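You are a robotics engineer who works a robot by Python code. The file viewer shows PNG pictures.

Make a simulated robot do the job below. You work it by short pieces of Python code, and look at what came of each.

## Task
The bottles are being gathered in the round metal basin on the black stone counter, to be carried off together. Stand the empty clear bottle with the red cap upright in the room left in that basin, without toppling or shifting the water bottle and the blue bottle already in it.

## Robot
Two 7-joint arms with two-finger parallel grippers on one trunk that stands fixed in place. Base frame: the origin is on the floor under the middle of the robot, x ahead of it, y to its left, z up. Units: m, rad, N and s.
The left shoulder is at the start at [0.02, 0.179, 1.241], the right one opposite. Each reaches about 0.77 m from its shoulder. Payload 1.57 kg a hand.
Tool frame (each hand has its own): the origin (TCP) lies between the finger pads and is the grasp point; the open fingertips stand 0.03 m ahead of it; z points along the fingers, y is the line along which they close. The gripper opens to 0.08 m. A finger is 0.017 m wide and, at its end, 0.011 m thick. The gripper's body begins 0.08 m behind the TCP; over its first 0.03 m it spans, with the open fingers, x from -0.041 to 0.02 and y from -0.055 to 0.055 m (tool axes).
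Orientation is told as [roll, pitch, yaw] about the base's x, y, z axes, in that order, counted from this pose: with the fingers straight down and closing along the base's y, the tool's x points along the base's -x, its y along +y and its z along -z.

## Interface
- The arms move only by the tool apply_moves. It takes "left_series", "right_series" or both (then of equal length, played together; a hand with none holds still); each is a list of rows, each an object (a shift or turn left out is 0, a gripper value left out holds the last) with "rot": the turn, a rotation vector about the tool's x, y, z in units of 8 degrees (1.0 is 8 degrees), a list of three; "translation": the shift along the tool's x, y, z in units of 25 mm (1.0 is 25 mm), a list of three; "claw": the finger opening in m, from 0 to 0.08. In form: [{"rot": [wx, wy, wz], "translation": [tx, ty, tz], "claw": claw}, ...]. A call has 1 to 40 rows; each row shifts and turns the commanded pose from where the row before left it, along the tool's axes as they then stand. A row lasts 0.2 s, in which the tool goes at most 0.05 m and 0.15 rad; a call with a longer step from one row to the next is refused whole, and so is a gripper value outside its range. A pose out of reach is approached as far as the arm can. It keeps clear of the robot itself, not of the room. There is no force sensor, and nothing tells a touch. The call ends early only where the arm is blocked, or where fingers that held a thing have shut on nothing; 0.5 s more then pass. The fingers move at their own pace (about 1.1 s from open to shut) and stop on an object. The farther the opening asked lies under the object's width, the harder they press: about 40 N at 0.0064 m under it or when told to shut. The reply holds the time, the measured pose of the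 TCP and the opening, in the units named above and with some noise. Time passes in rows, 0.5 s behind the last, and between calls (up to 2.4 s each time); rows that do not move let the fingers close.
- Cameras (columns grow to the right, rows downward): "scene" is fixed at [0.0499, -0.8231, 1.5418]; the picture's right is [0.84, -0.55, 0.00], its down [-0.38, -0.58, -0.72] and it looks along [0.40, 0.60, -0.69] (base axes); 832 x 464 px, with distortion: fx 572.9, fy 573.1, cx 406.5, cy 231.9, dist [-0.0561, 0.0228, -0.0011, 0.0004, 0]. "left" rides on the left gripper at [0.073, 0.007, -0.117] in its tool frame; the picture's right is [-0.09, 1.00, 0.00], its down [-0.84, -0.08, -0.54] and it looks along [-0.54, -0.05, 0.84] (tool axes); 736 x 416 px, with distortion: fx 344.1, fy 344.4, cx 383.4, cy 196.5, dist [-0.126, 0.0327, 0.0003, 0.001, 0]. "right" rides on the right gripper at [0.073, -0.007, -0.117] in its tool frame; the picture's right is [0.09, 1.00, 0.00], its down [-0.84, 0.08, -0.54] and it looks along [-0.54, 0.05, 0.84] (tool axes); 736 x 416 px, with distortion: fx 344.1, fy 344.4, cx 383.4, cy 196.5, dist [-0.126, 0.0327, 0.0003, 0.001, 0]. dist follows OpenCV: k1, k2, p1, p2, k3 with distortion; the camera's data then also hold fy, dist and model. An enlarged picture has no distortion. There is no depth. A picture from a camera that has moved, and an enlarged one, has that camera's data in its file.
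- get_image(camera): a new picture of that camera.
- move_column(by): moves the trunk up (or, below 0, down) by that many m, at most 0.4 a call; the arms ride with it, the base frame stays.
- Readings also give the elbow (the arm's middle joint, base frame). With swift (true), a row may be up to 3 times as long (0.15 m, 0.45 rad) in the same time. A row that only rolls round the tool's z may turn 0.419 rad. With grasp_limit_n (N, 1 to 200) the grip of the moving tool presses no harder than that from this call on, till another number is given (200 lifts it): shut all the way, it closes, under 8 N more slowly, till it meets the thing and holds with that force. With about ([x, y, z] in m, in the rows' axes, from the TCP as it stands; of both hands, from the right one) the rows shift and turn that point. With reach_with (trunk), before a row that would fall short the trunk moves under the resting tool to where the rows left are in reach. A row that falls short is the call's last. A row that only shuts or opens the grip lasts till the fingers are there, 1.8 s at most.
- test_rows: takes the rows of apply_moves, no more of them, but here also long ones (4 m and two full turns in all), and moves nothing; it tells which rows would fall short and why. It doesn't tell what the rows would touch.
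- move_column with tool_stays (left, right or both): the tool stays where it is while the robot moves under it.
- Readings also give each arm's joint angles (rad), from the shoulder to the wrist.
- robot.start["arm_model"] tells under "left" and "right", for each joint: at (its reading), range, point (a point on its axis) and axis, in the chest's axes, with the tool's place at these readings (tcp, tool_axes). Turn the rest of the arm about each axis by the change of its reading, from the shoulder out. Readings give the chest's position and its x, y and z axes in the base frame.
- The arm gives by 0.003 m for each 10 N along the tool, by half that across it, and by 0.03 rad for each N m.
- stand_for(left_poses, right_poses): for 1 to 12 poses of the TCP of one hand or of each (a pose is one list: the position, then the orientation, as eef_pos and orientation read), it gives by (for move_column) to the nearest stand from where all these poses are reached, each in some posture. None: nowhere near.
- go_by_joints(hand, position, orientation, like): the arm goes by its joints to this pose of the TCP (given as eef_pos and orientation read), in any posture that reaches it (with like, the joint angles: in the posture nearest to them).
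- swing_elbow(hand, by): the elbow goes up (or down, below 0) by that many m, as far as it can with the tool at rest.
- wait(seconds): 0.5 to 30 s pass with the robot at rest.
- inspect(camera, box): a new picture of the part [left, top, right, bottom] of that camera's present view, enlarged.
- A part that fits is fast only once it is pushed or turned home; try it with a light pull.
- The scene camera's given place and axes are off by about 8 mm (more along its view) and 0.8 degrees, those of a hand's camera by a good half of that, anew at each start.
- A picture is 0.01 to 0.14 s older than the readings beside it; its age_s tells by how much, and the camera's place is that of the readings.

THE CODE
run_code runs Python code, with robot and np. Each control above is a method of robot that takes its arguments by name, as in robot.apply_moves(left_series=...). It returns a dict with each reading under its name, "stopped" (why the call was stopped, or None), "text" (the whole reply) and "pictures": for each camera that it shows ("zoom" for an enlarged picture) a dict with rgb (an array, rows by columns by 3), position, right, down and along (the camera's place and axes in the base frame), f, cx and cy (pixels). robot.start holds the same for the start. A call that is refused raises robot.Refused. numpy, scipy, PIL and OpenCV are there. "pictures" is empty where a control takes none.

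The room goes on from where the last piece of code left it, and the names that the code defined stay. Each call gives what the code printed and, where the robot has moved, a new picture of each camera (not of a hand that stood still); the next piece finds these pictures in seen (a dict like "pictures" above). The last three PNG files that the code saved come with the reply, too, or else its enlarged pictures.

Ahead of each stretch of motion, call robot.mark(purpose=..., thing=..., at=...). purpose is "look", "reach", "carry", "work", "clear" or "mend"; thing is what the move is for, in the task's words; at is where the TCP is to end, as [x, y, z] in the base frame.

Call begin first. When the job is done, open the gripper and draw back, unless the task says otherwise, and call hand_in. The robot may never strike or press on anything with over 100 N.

Request:
begin()

```text
The code runs in /workdir/runs/start0.
time_s: 0.0
left_eef_pos: [0.4576, -0.0652, 1.1409]
left_orientation: [0.001, -0.001, -0.001]
left_finger_gap: 0.08
left_joint angles: [1.532, -0.073, -1.035, 1.047, 1.246, -2.011, 1.037]
left_elbow: [0.3089, 0.1324, 1.2425]
right_eef_pos: [0.162, -0.6039, 1.1021]
right_orientation: [0.002, 0.001, 0.002]
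right_finger_gap: 0.08
right_joint angles: [2.061, 0.511, 1.585, 1.475, 1.114, 1.367, 1.206]
right_elbow: [0.2334, -0.3463, 1.3535]
trunk travel left (down, up): [-0.294, 0.276]
chest position: [0.0002, -0.0003, 1.2406]
chest axes: [[1.0, -0.0004, 0.0], [0.0004, 1.0, 0.0], [0.0, 0.0, 1.0]]
at 0 s; pictures: scene, right, left
```

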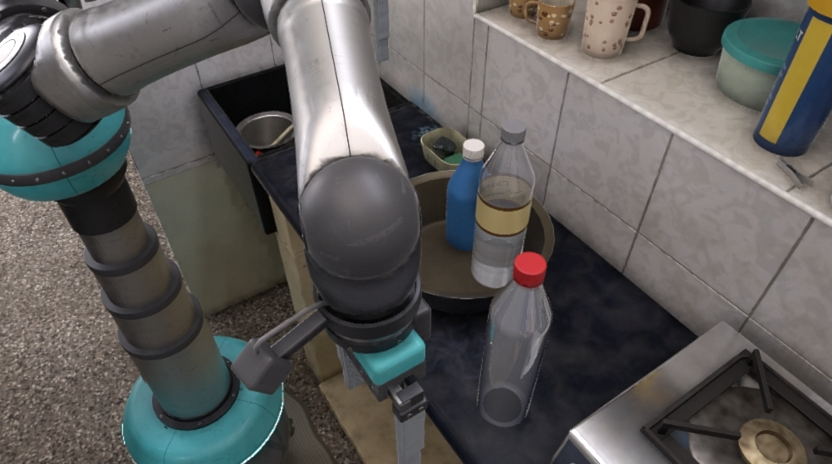

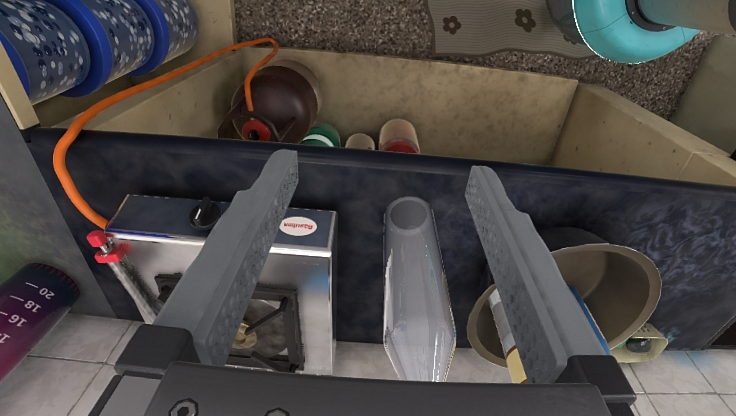

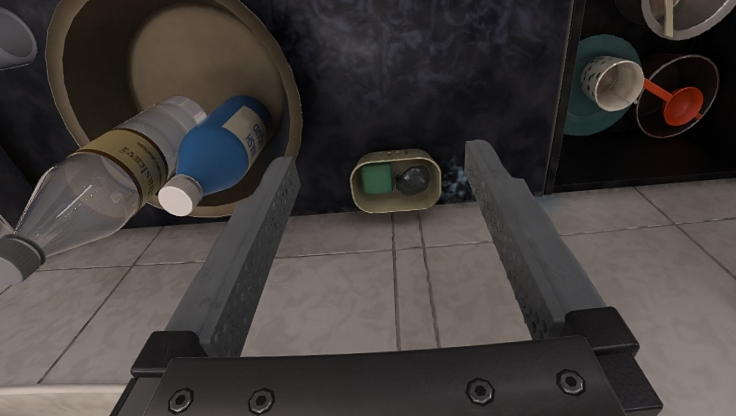

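```python
import numpy as np, cv2, json
from PIL import Image
s=robot.start
print(s.keys())
for k,v in s.items():
    if k not in('pictures',): print(k,':',v)
for k,p in s['pictures'].items():
    print(k,{a:(b if a!='rgb' else b.shape) for a,b in p.items()})
P0=dict(s['pictures'])
for k in P0: Image.fromarray(P0[k]['rgb']).resize((P0[k]['rgb'].shape[1]*2,P0[k]['rgb'].shape[0]*2),Image.LANCZOS).save(f'p0_{k}.png')
```

```text
dict_keys(['stopped', 'text', 'time_s', 'left_eef_pos', 'left_orientation', 'left_finger_gap', 'left_joint angles', 'left_elbow', 'right_eef_pos', 'right_orientation', 'right_finger_gap', 'right_joint angles', 'right_elbow', 'trunk travel left (down, up)', 'chest position', 'chest axes', 'pictures', 'arm_model'])
stopped : None
text : time_s: 0.0
left_eef_pos: [0.4576, -0.0652, 1.1409]
left_orientation: [0.001, -0.001, -0.001]
left_finger_gap: 0.08
left_joint angles: [1.532, -0.073, -1.035, 1.047, 1.246, -2.011, 1.037]
left_elbow: [0.3089, 0.1324, 1.2425]
right_eef_pos: [0.162, -0.6039, 1.1021]
right_orientation: [0.002, 0.001, 0.002]
right_finger_gap: 0.08
right_joint angles: [2.061, 0.511, 1.585, 1.475, 1.114, 1.367, 1.206]
right_elbow: [0.2334, -0.3463, 1.3535]
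trunk travel left (down, up): [-0.294, 0.276]
chest position: [0.0002, -0.0003, 1.2406]
chest axes: [[1.0, -0.0004, 0.0], [0.0004, 1.0, 0.0], [0.0, 0.0, 1.0]]
time_s : 0.0
left_eef_pos : [0.4576, -0.0652, 1.1409]
left_orientation : [0.001, -0.001, -0.001]
left_finger_gap : 0.08
left_joint angles : [1.532, -0.073, -1.035, 1.047, 1.246, -2.011, 1.037]
left_elbow : [0.3089, 0.1324, 1.2425]
right_eef_pos : [0.162, -0.6039, 1.1021]
right_orientation : [0.002, 0.001, 0.002]
right_finger_gap : 0.08
right_joint angles : [2.061, 0.511, 1.585, 1.475, 1.114, 1.367, 1.206]
right_elbow : [0.2334, -0.3463, 1.3535]
trunk travel left (down, up) : [-0.294, 0.276]
chest position : [0.0002, -0.0003, 1.2406]
chest axes : [[1.0, -0.0004, 0.0], [0.0004, 1.0, 0.0], [0.0, 0.0, 1.0]]
arm_model : {'left': {'at': [1.5324, -0.07278, -1.03446, 1.04737, 1.24529, -2.0101, 1.03603], 'range': [[-1.15192, 2.96706], [-0.40143, 2.56563], [-2.56563, 2.56563], [0.03491, 2.51327], [-2.86234, 2.86234], [-2.00713, 2.00713], [-3.00197, 3.00197]], 'point': [[0.02, 0.1132, 0.0], [0.02, 0.1792, 0.0], [0.1071, 0.1729, -0.0033], [0.309, 0.1338, 0.0034], [0.3737, 0.0771, 0.0318], [0.458, -0.0652, 0.1095], [0.458, -0.0652, 0.0545]], 'axis': [[0.0, -1.0, 0.0], [0.0384, 0.0, 0.9993], [-0.9966, 0.0727, 0.0383], [-0.0701, -0.5096, -0.8575], [-0.461, 0.7789, -0.4252], [-0.8606, -0.5093, 0.0002], [0.0002, 0.0, 1.0]], 'slides': [False, False, False, False, False, False, False], 'tcp': [0.4579, -0.0652, -0.1005], 'tool_axes': [[-1.0, 0.0004, 0.0002], [0.0004, 1.0, 0.0], [-0.0002, 0.0, -1.0]]}, 'right': {'at': [2.06123, 0.51051, 1.58458, 1.4755, 1.11387, 1.36729, 1.20585], 'range': [[-1.15192, 2.96706], [-0.40143, 2.56563], [-2.56563, 2.56563], [0.03491, 2.51327], [-2.86234, 2.86234], [-2.00713, 2.00713], [-3.00197, 3.00197]],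 'point': [[0.02, -0.1132, 0.0], [0.02, -0.1792, 0.0], [0.0872, -0.2219, 0.0359], [0.2321, -0.3462, 0.1128], [0.2249, -0.4363, 0.1076], [0.161, -0.6036, 0.0707], [0.161, -0.6036, 0.0157]], 'axis': [[0.0, -1.0, 0.0], [0.4709, 0.0, -0.8822], [0.7697, -0.4887, 0.4109], [0.4769, 0.012, -0.8789], [-0.3494, -0.9149, -0.2021], [0.9342, -0.3567, 0.0], [0.0, 0.0, -1.0]], 'slides': [False, False, False, False, False, False, False], 'tcp': [0.161, -0.6036, -0.1393], 'tool_axes': [[-1.0, -0.0002, 0.0], [-0.0002, 1.0, 0.0], [0.0, 0.0, -1.0]]}}
scene {'position': array([ 0.0499, -0.8231,  1.5418]), 'right': array([ 0.8354, -0.5496,  0.    ]), 'down': array([-0.3803, -0.578 , -0.722 ]), 'along': array([ 0.3968,  0.6032, -0.6919]), 'f': 572.9, 'cx': 406.5, 'cy': 231.9, 'fy': 573.1, 'dist': array([-0.0561,  0.0228, -0.0011,  0.0004,  0.    ]), 'model': 'radial', 'age_s': 0.063, 'rgb': (464, 832, 3)}
right {'position': array([ 0.0877, -0.611 ,  1.2186]), 'right': array([-0.0918,  0.9958,  0.0013]), 'down': array([0.8377, 0.0765, 0.5407]), 'along': array([ 0.5383,  0.0507, -0.8412]), 'f': 344.1, 'cx': 383.4, 'cy': 196.5, 'fy': 344.4, 'dist': array([-0.126 ,  0.0327,  0.0003,  0.001 ,  0.    ]), 'model': 'radial', 'age_s': 0.038, 'rgb': (416, 736, 3)}
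left {'position': array([ 0.3838, -0.0582,  1.2573]), 'right': array([0.091 , 0.9959, 0.    ]), 'down': array([ 0.8373, -0.0766,  0.5413]), 'along': array([ 0.539 , -0.0493, -0.8409]), 'f': 344.1, 'cx': 383.4, 'cy': 196.5, 'fy': 344.4, 'dist': array([-0.126 ,  0.0327,  0.0003,  0.001 ,  0.    ]), 'model': 'radial', 'age_s': 0.025, 'rgb': (416, 736, 3)}
at 0 s; pictures: p0_scene.png, p0_right.png, p0_left.png
```

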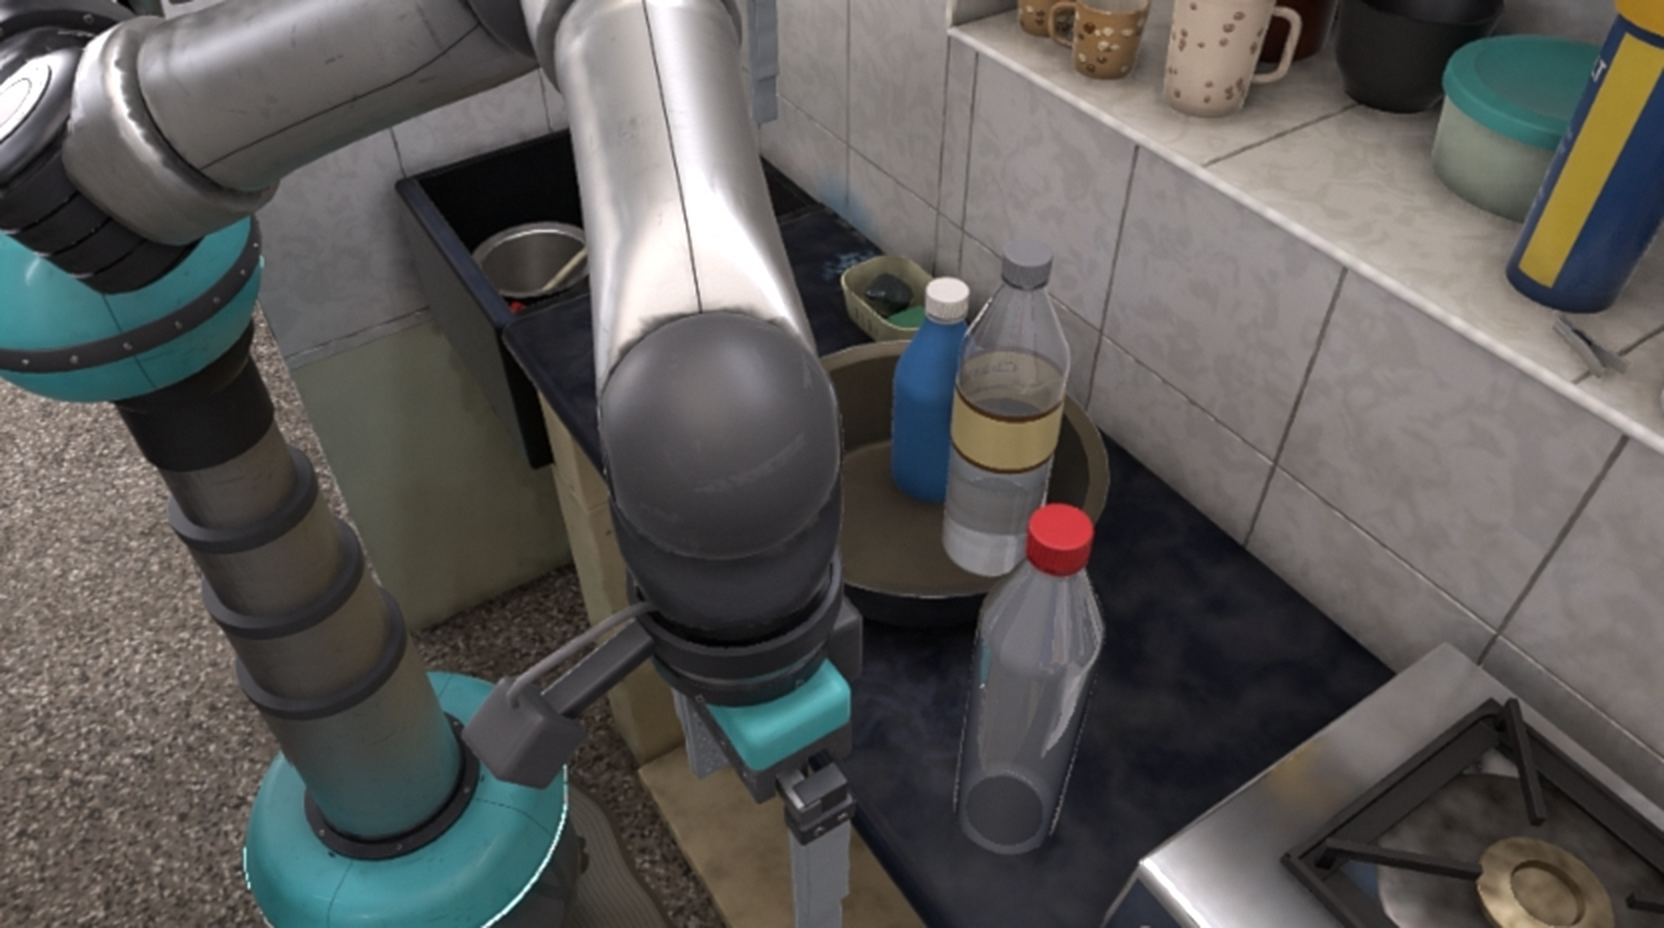

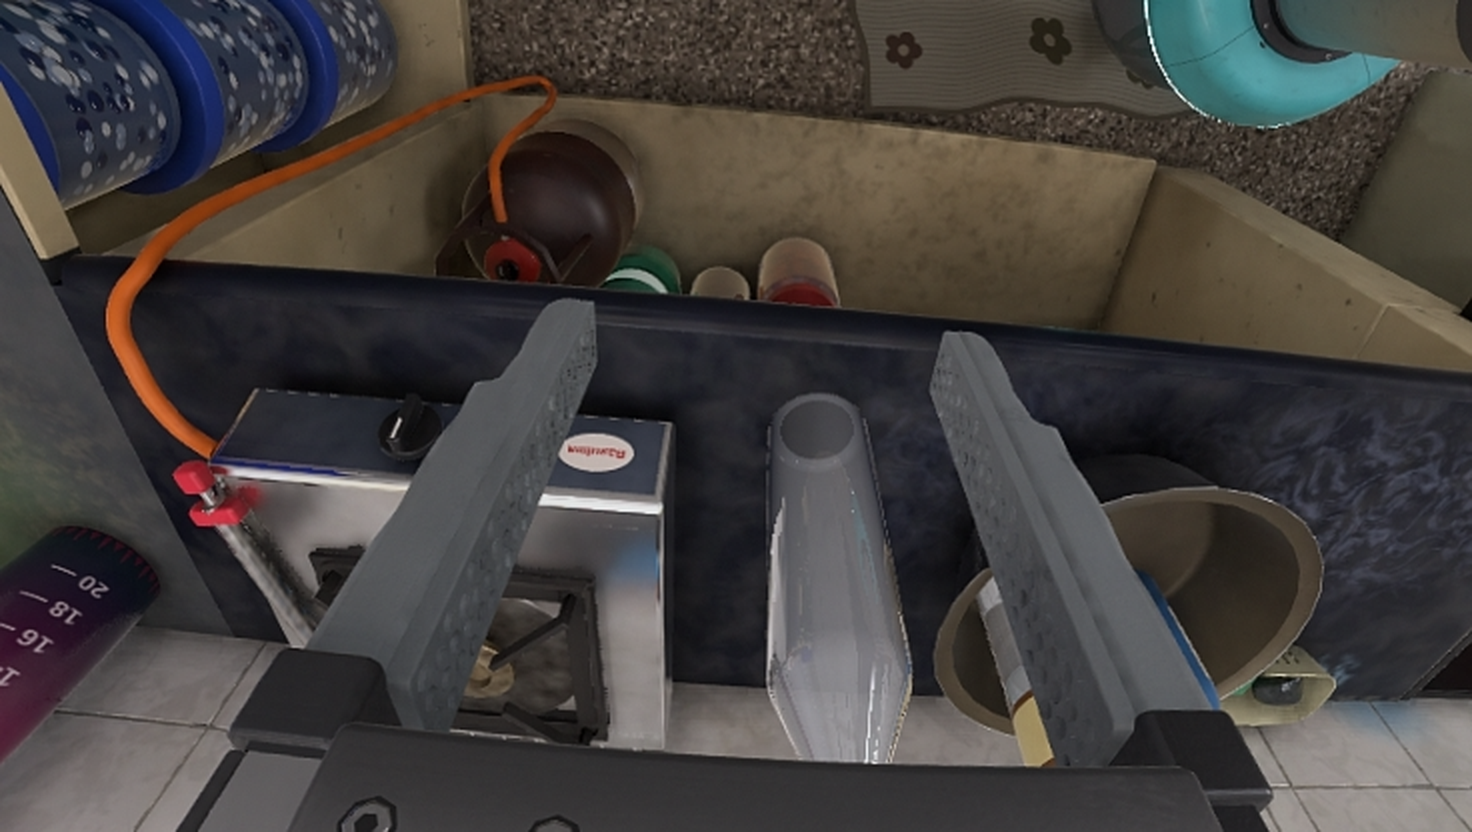

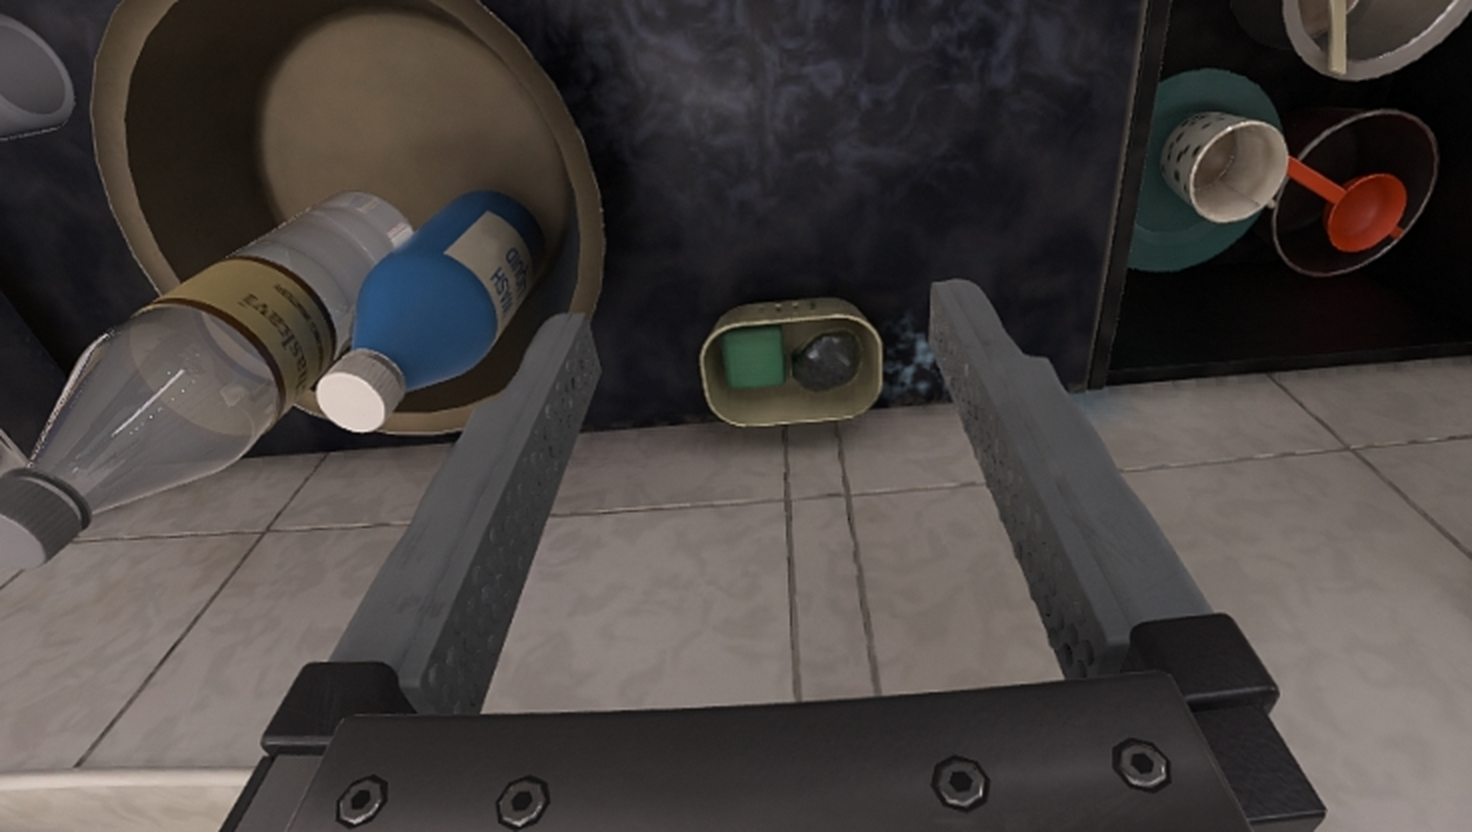

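```python
def ray(p,u,v):
    if 'dist' in p and p['dist'] is not None:
        K=np.array([[p['f'],0,p['cx']],[0,p.get('fy',p['f']),p['cy']],[0,0,1.]])
        x,y=cv2.undistortPointsIter(np.array([[[u,v]]],float),K,np.array(p['dist'],float),None,None,(3,100,1e-9))[0,0]
    else:
        x=(u-p['cx'])/p['f']; y=(v-p['cy'])/p.get('fy',p['f'])
    d=x*np.array(p['right'])+y*np.array(p['down'])+np.array(p['along'])
    return np.array(p['position']),d/np.linalg.norm(d)
def proj(p,X):
    X=np.atleast_2d(X)-np.array(p['position'])
    c=np.stack([X@p['right'],X@p['down'],X@p['along']],1)
    x=c[:,0]/c[:,2]; y=c[:,1]/c[:,2]
    if 'dist' in p and p['dist'] is not None:
        k1,k2,p1,p2,k3=p['dist']; r2=x*x+y*y
        f=1+k1*r2+k2*r2**2+k3*r2**3
        x,y=x*f+2*p1*x*y+p2*(r2+2*x*x), y*f+p1*(r2+2*y*y)+2*p2*x*y
    return np.stack([x*p['f']+p['cx'],y*p.get('fy',p['f'])+p['cy']],1)
def tri(*rs):
    A=np.zeros((3,3));b=np.zeros(3)
    for o,d in rs:
        M=np.eye(3)-np.outer(d,d);A+=M;b+=M@o
    X=np.linalg.solve(A,b)
    return X,[round(float(np.linalg.norm(np.cross(X-o,d))),4) for o,d in rs]
def atz(r,z):
    o,d=r; return o+d*(z-o[2])/d[2]
np.set_printoptions(precision=4,suppress=True)
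S,Rr,L=P0['scene'],P0['right'],P0['left']
print('white cap',tri(ray(S,947/2,290/2),ray(L,352/2,400/2)))
print('gray cap',tri(ray(S,1027/2,253/2),ray(L,0/2,542/2)))
print('bottle base',tri(ray(S,1004/2,808/2),ray(Rr,817/2,429/2)))
print('soap dark',tri(ray(S,889/2,293/2),ray(L,829/2,360/2),ray(Rr,1277/2,688/2)))
Z={}
Z['s1']=robot.inspect(camera='scene',box=[430,230,610,440])['pictures']['zoom']
Z['s2']=robot.inspect(camera='scene',box=[390,110,590,330])['pictures']['zoom']
Z['l1']=robot.inspect(camera='left',box=[0,0,340,300])['pictures']['zoom']
for k,p in Z.items():
    print(k,{a:(b if a!='rgb' else b.shape) for a,b in p.items()})
```

```text
white cap (array([ 0.5366, -0.2611,  1.0154]), [0.0094, 0.0094])
gray cap (array([ 0.5275, -0.3536,  1.1052]), [0.0064, 0.0064])
bottle base (array([ 0.406 , -0.5397,  0.771 ]), [0.0015, 0.0015])
soap dark (array([ 0.6432, -0.0388,  0.8388]), [0.0161, 0.0128, 0.0043])
s1 {'position': array([ 0.0499, -0.8231,  1.5418]), 'right': array([ 0.8354, -0.5496,  0.    ]), 'down': array([-0.3803, -0.578 , -0.722 ]), 'along': array([ 0.3968,  0.6032, -0.6919]), 'f': 1239.6, 'cx': 167.3, 'cy': 4.0, 'age_s': 0.063, 'rgb': (461, 832, 3)}
s2 {'position': array([ 0.0499, -0.8231,  1.5418]), 'right': array([ 0.8354, -0.5496,  0.    ]), 'down': array([-0.3803, -0.578 , -0.722 ]), 'along': array([ 0.3968,  0.6032, -0.6919]), 'f': 1192.0, 'cx': 240.9, 'cy': 255.1, 'age_s': 0.063, 'rgb': (461, 832, 3)}
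l1 {'position': array([ 0.3838, -0.0582,  1.2573]), 'right': array([0.091 , 0.9959, 0.    ]), 'down': array([ 0.8373, -0.0766,  0.5413]), 'along': array([ 0.539 , -0.0493, -0.8409]), 'f': 418.7, 'cx': 541.7, 'cy': 272.8, 'age_s': 0.025, 'rgb': (416, 736, 3)}
at 0 s; pictures: 002_zoom.png, 003_zoom.png, 004_zoom.png
```

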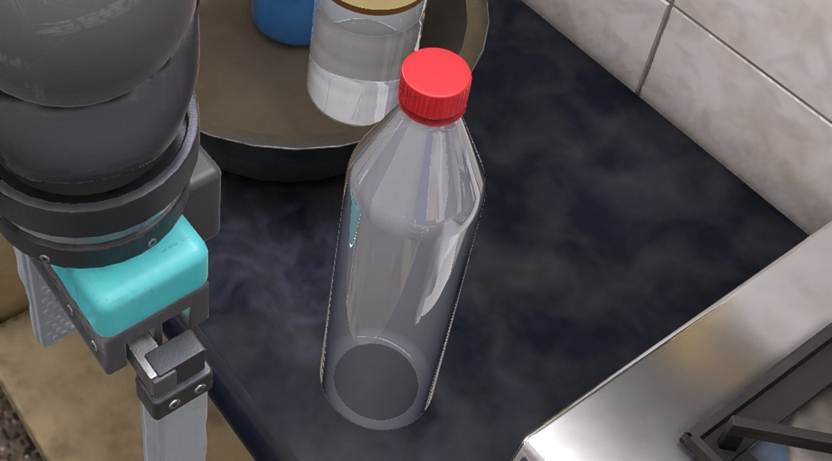

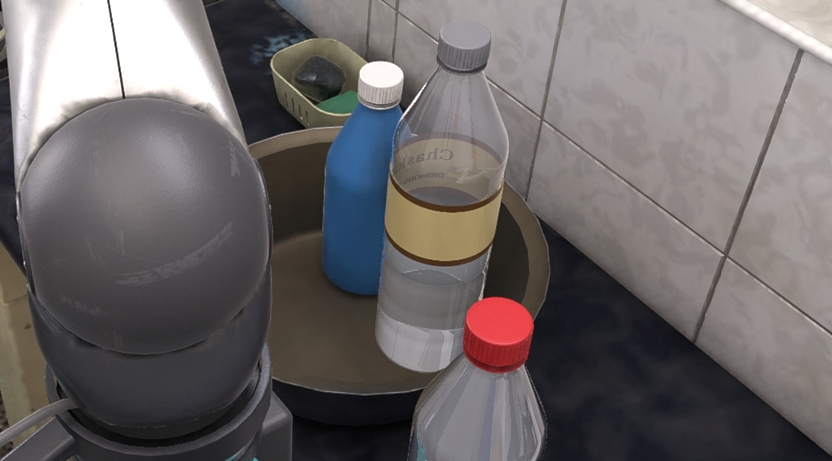

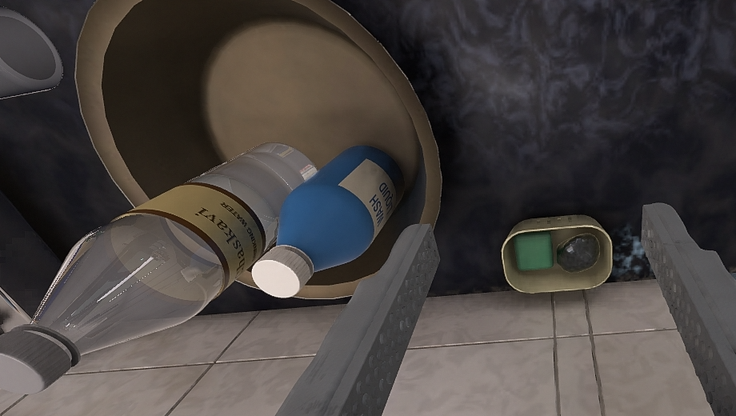

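```python
Z['r1']=robot.inspect(camera='right',box=[360,180,700,390])['pictures']['zoom']
Z['r2']=robot.inspect(camera='right',box=[520,215,700,375])['pictures']['zoom']
Z['r3']=robot.inspect(camera='right',box=[360,185,470,265])['pictures']['zoom']
for k in ['r1','r2','r3']:
    p=Z[k];print(k,p['f'],p['cx'],p['cy'],p['position'])
    Image.fromarray(p['rgb']).resize((p['rgb'].shape[1]*2,p['rgb'].shape[0]*2),Image.LANCZOS).save(f'z_{k}.png')
```

```text
r1 606.9 75.6 32.1 [ 0.0877 -0.611   1.2186]
r2 789.2 -199.1 -43.4 [ 0.0877 -0.611   1.2186]
r3 1769.0 203.2 59.6 [ 0.0877 -0.611   1.2186]
at 0 s; pictures: z_r1.png, z_r2.png, z_r3.png
```

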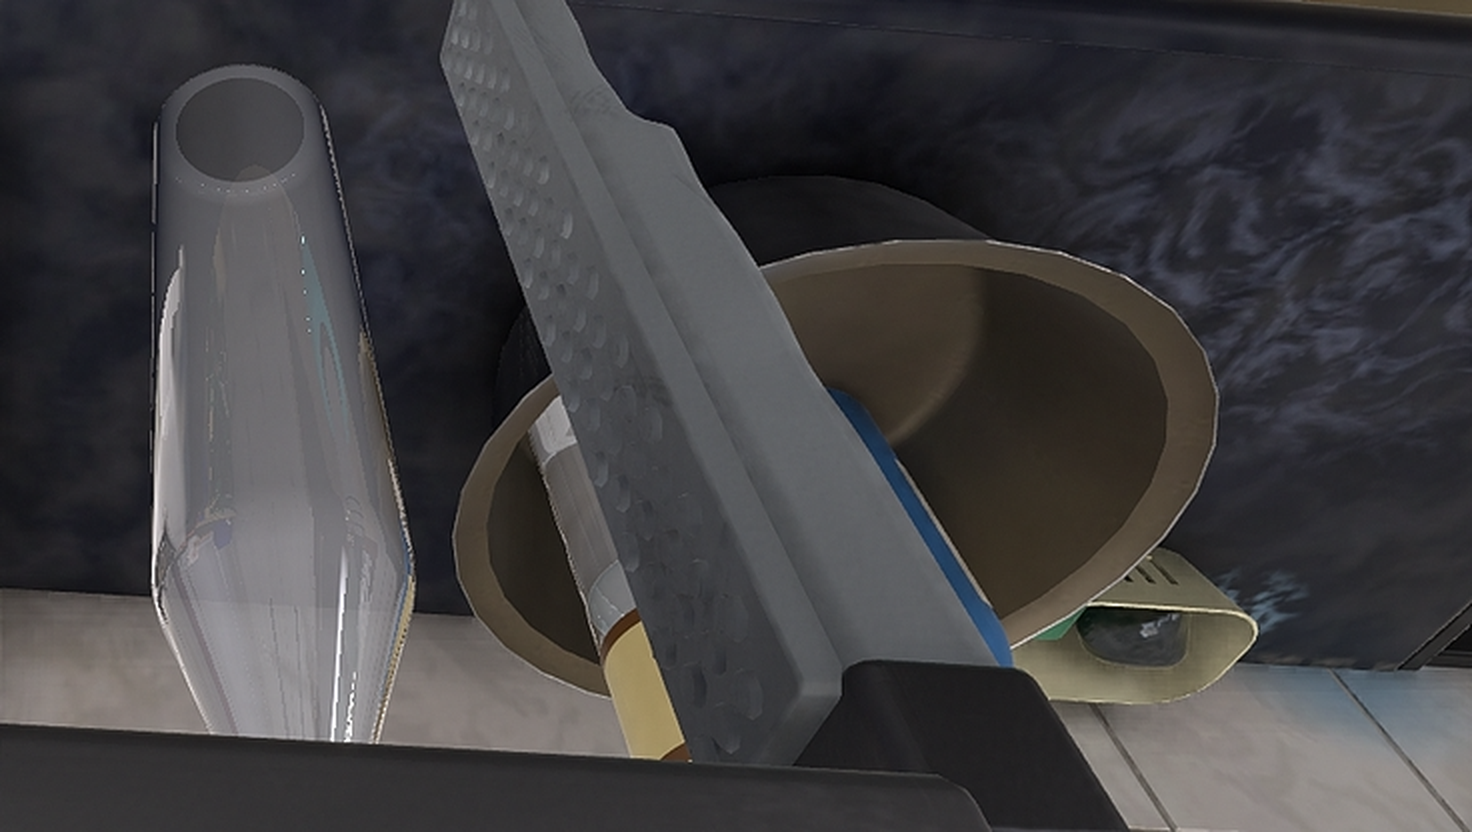

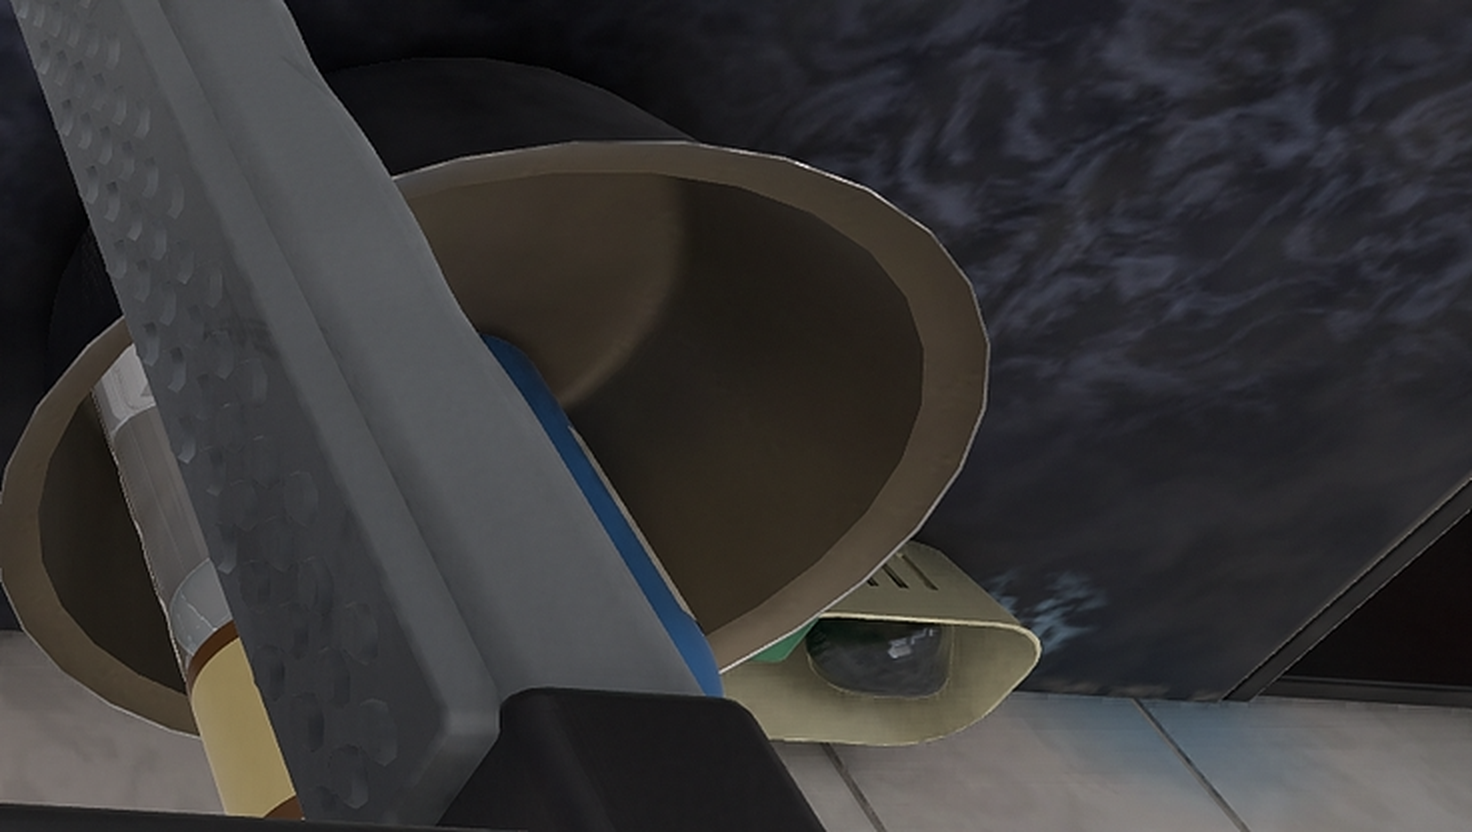

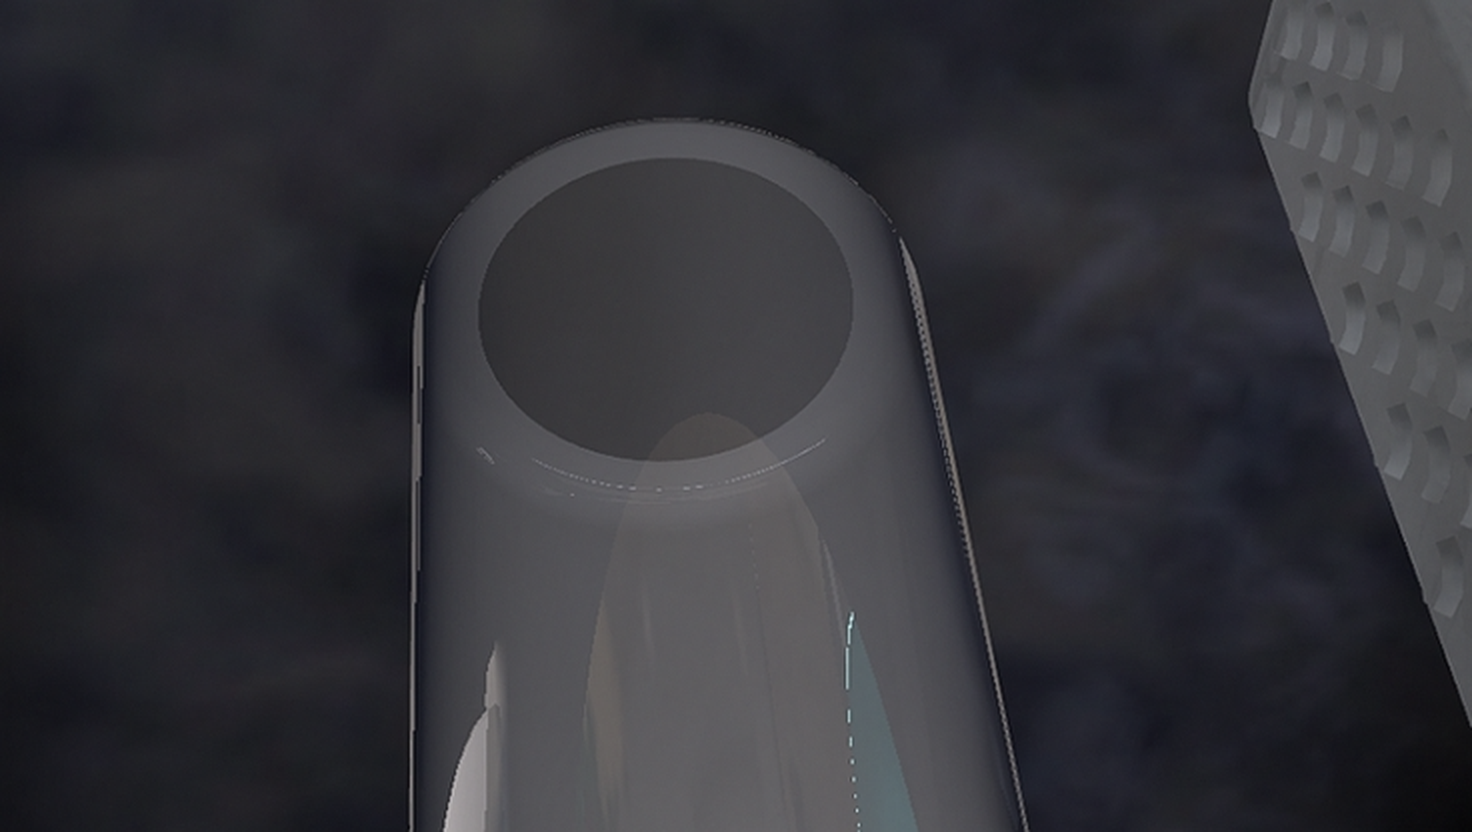

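```python
Z['s3']=robot.inspect(camera='scene',box=[460,240,570,340])['pictures']['zoom']
for k in ['s1','s2','l1']:
    p=Z[k]
    Image.fromarray(p['rgb']).resize((p['rgb'].shape[1]*2,p['rgb'].shape[0]*2),Image.LANCZOS).save(f'z_{k}.png')
```

```text
at 0 s; pictures: z_s1.png, z_s2.png, z_l1.png
```

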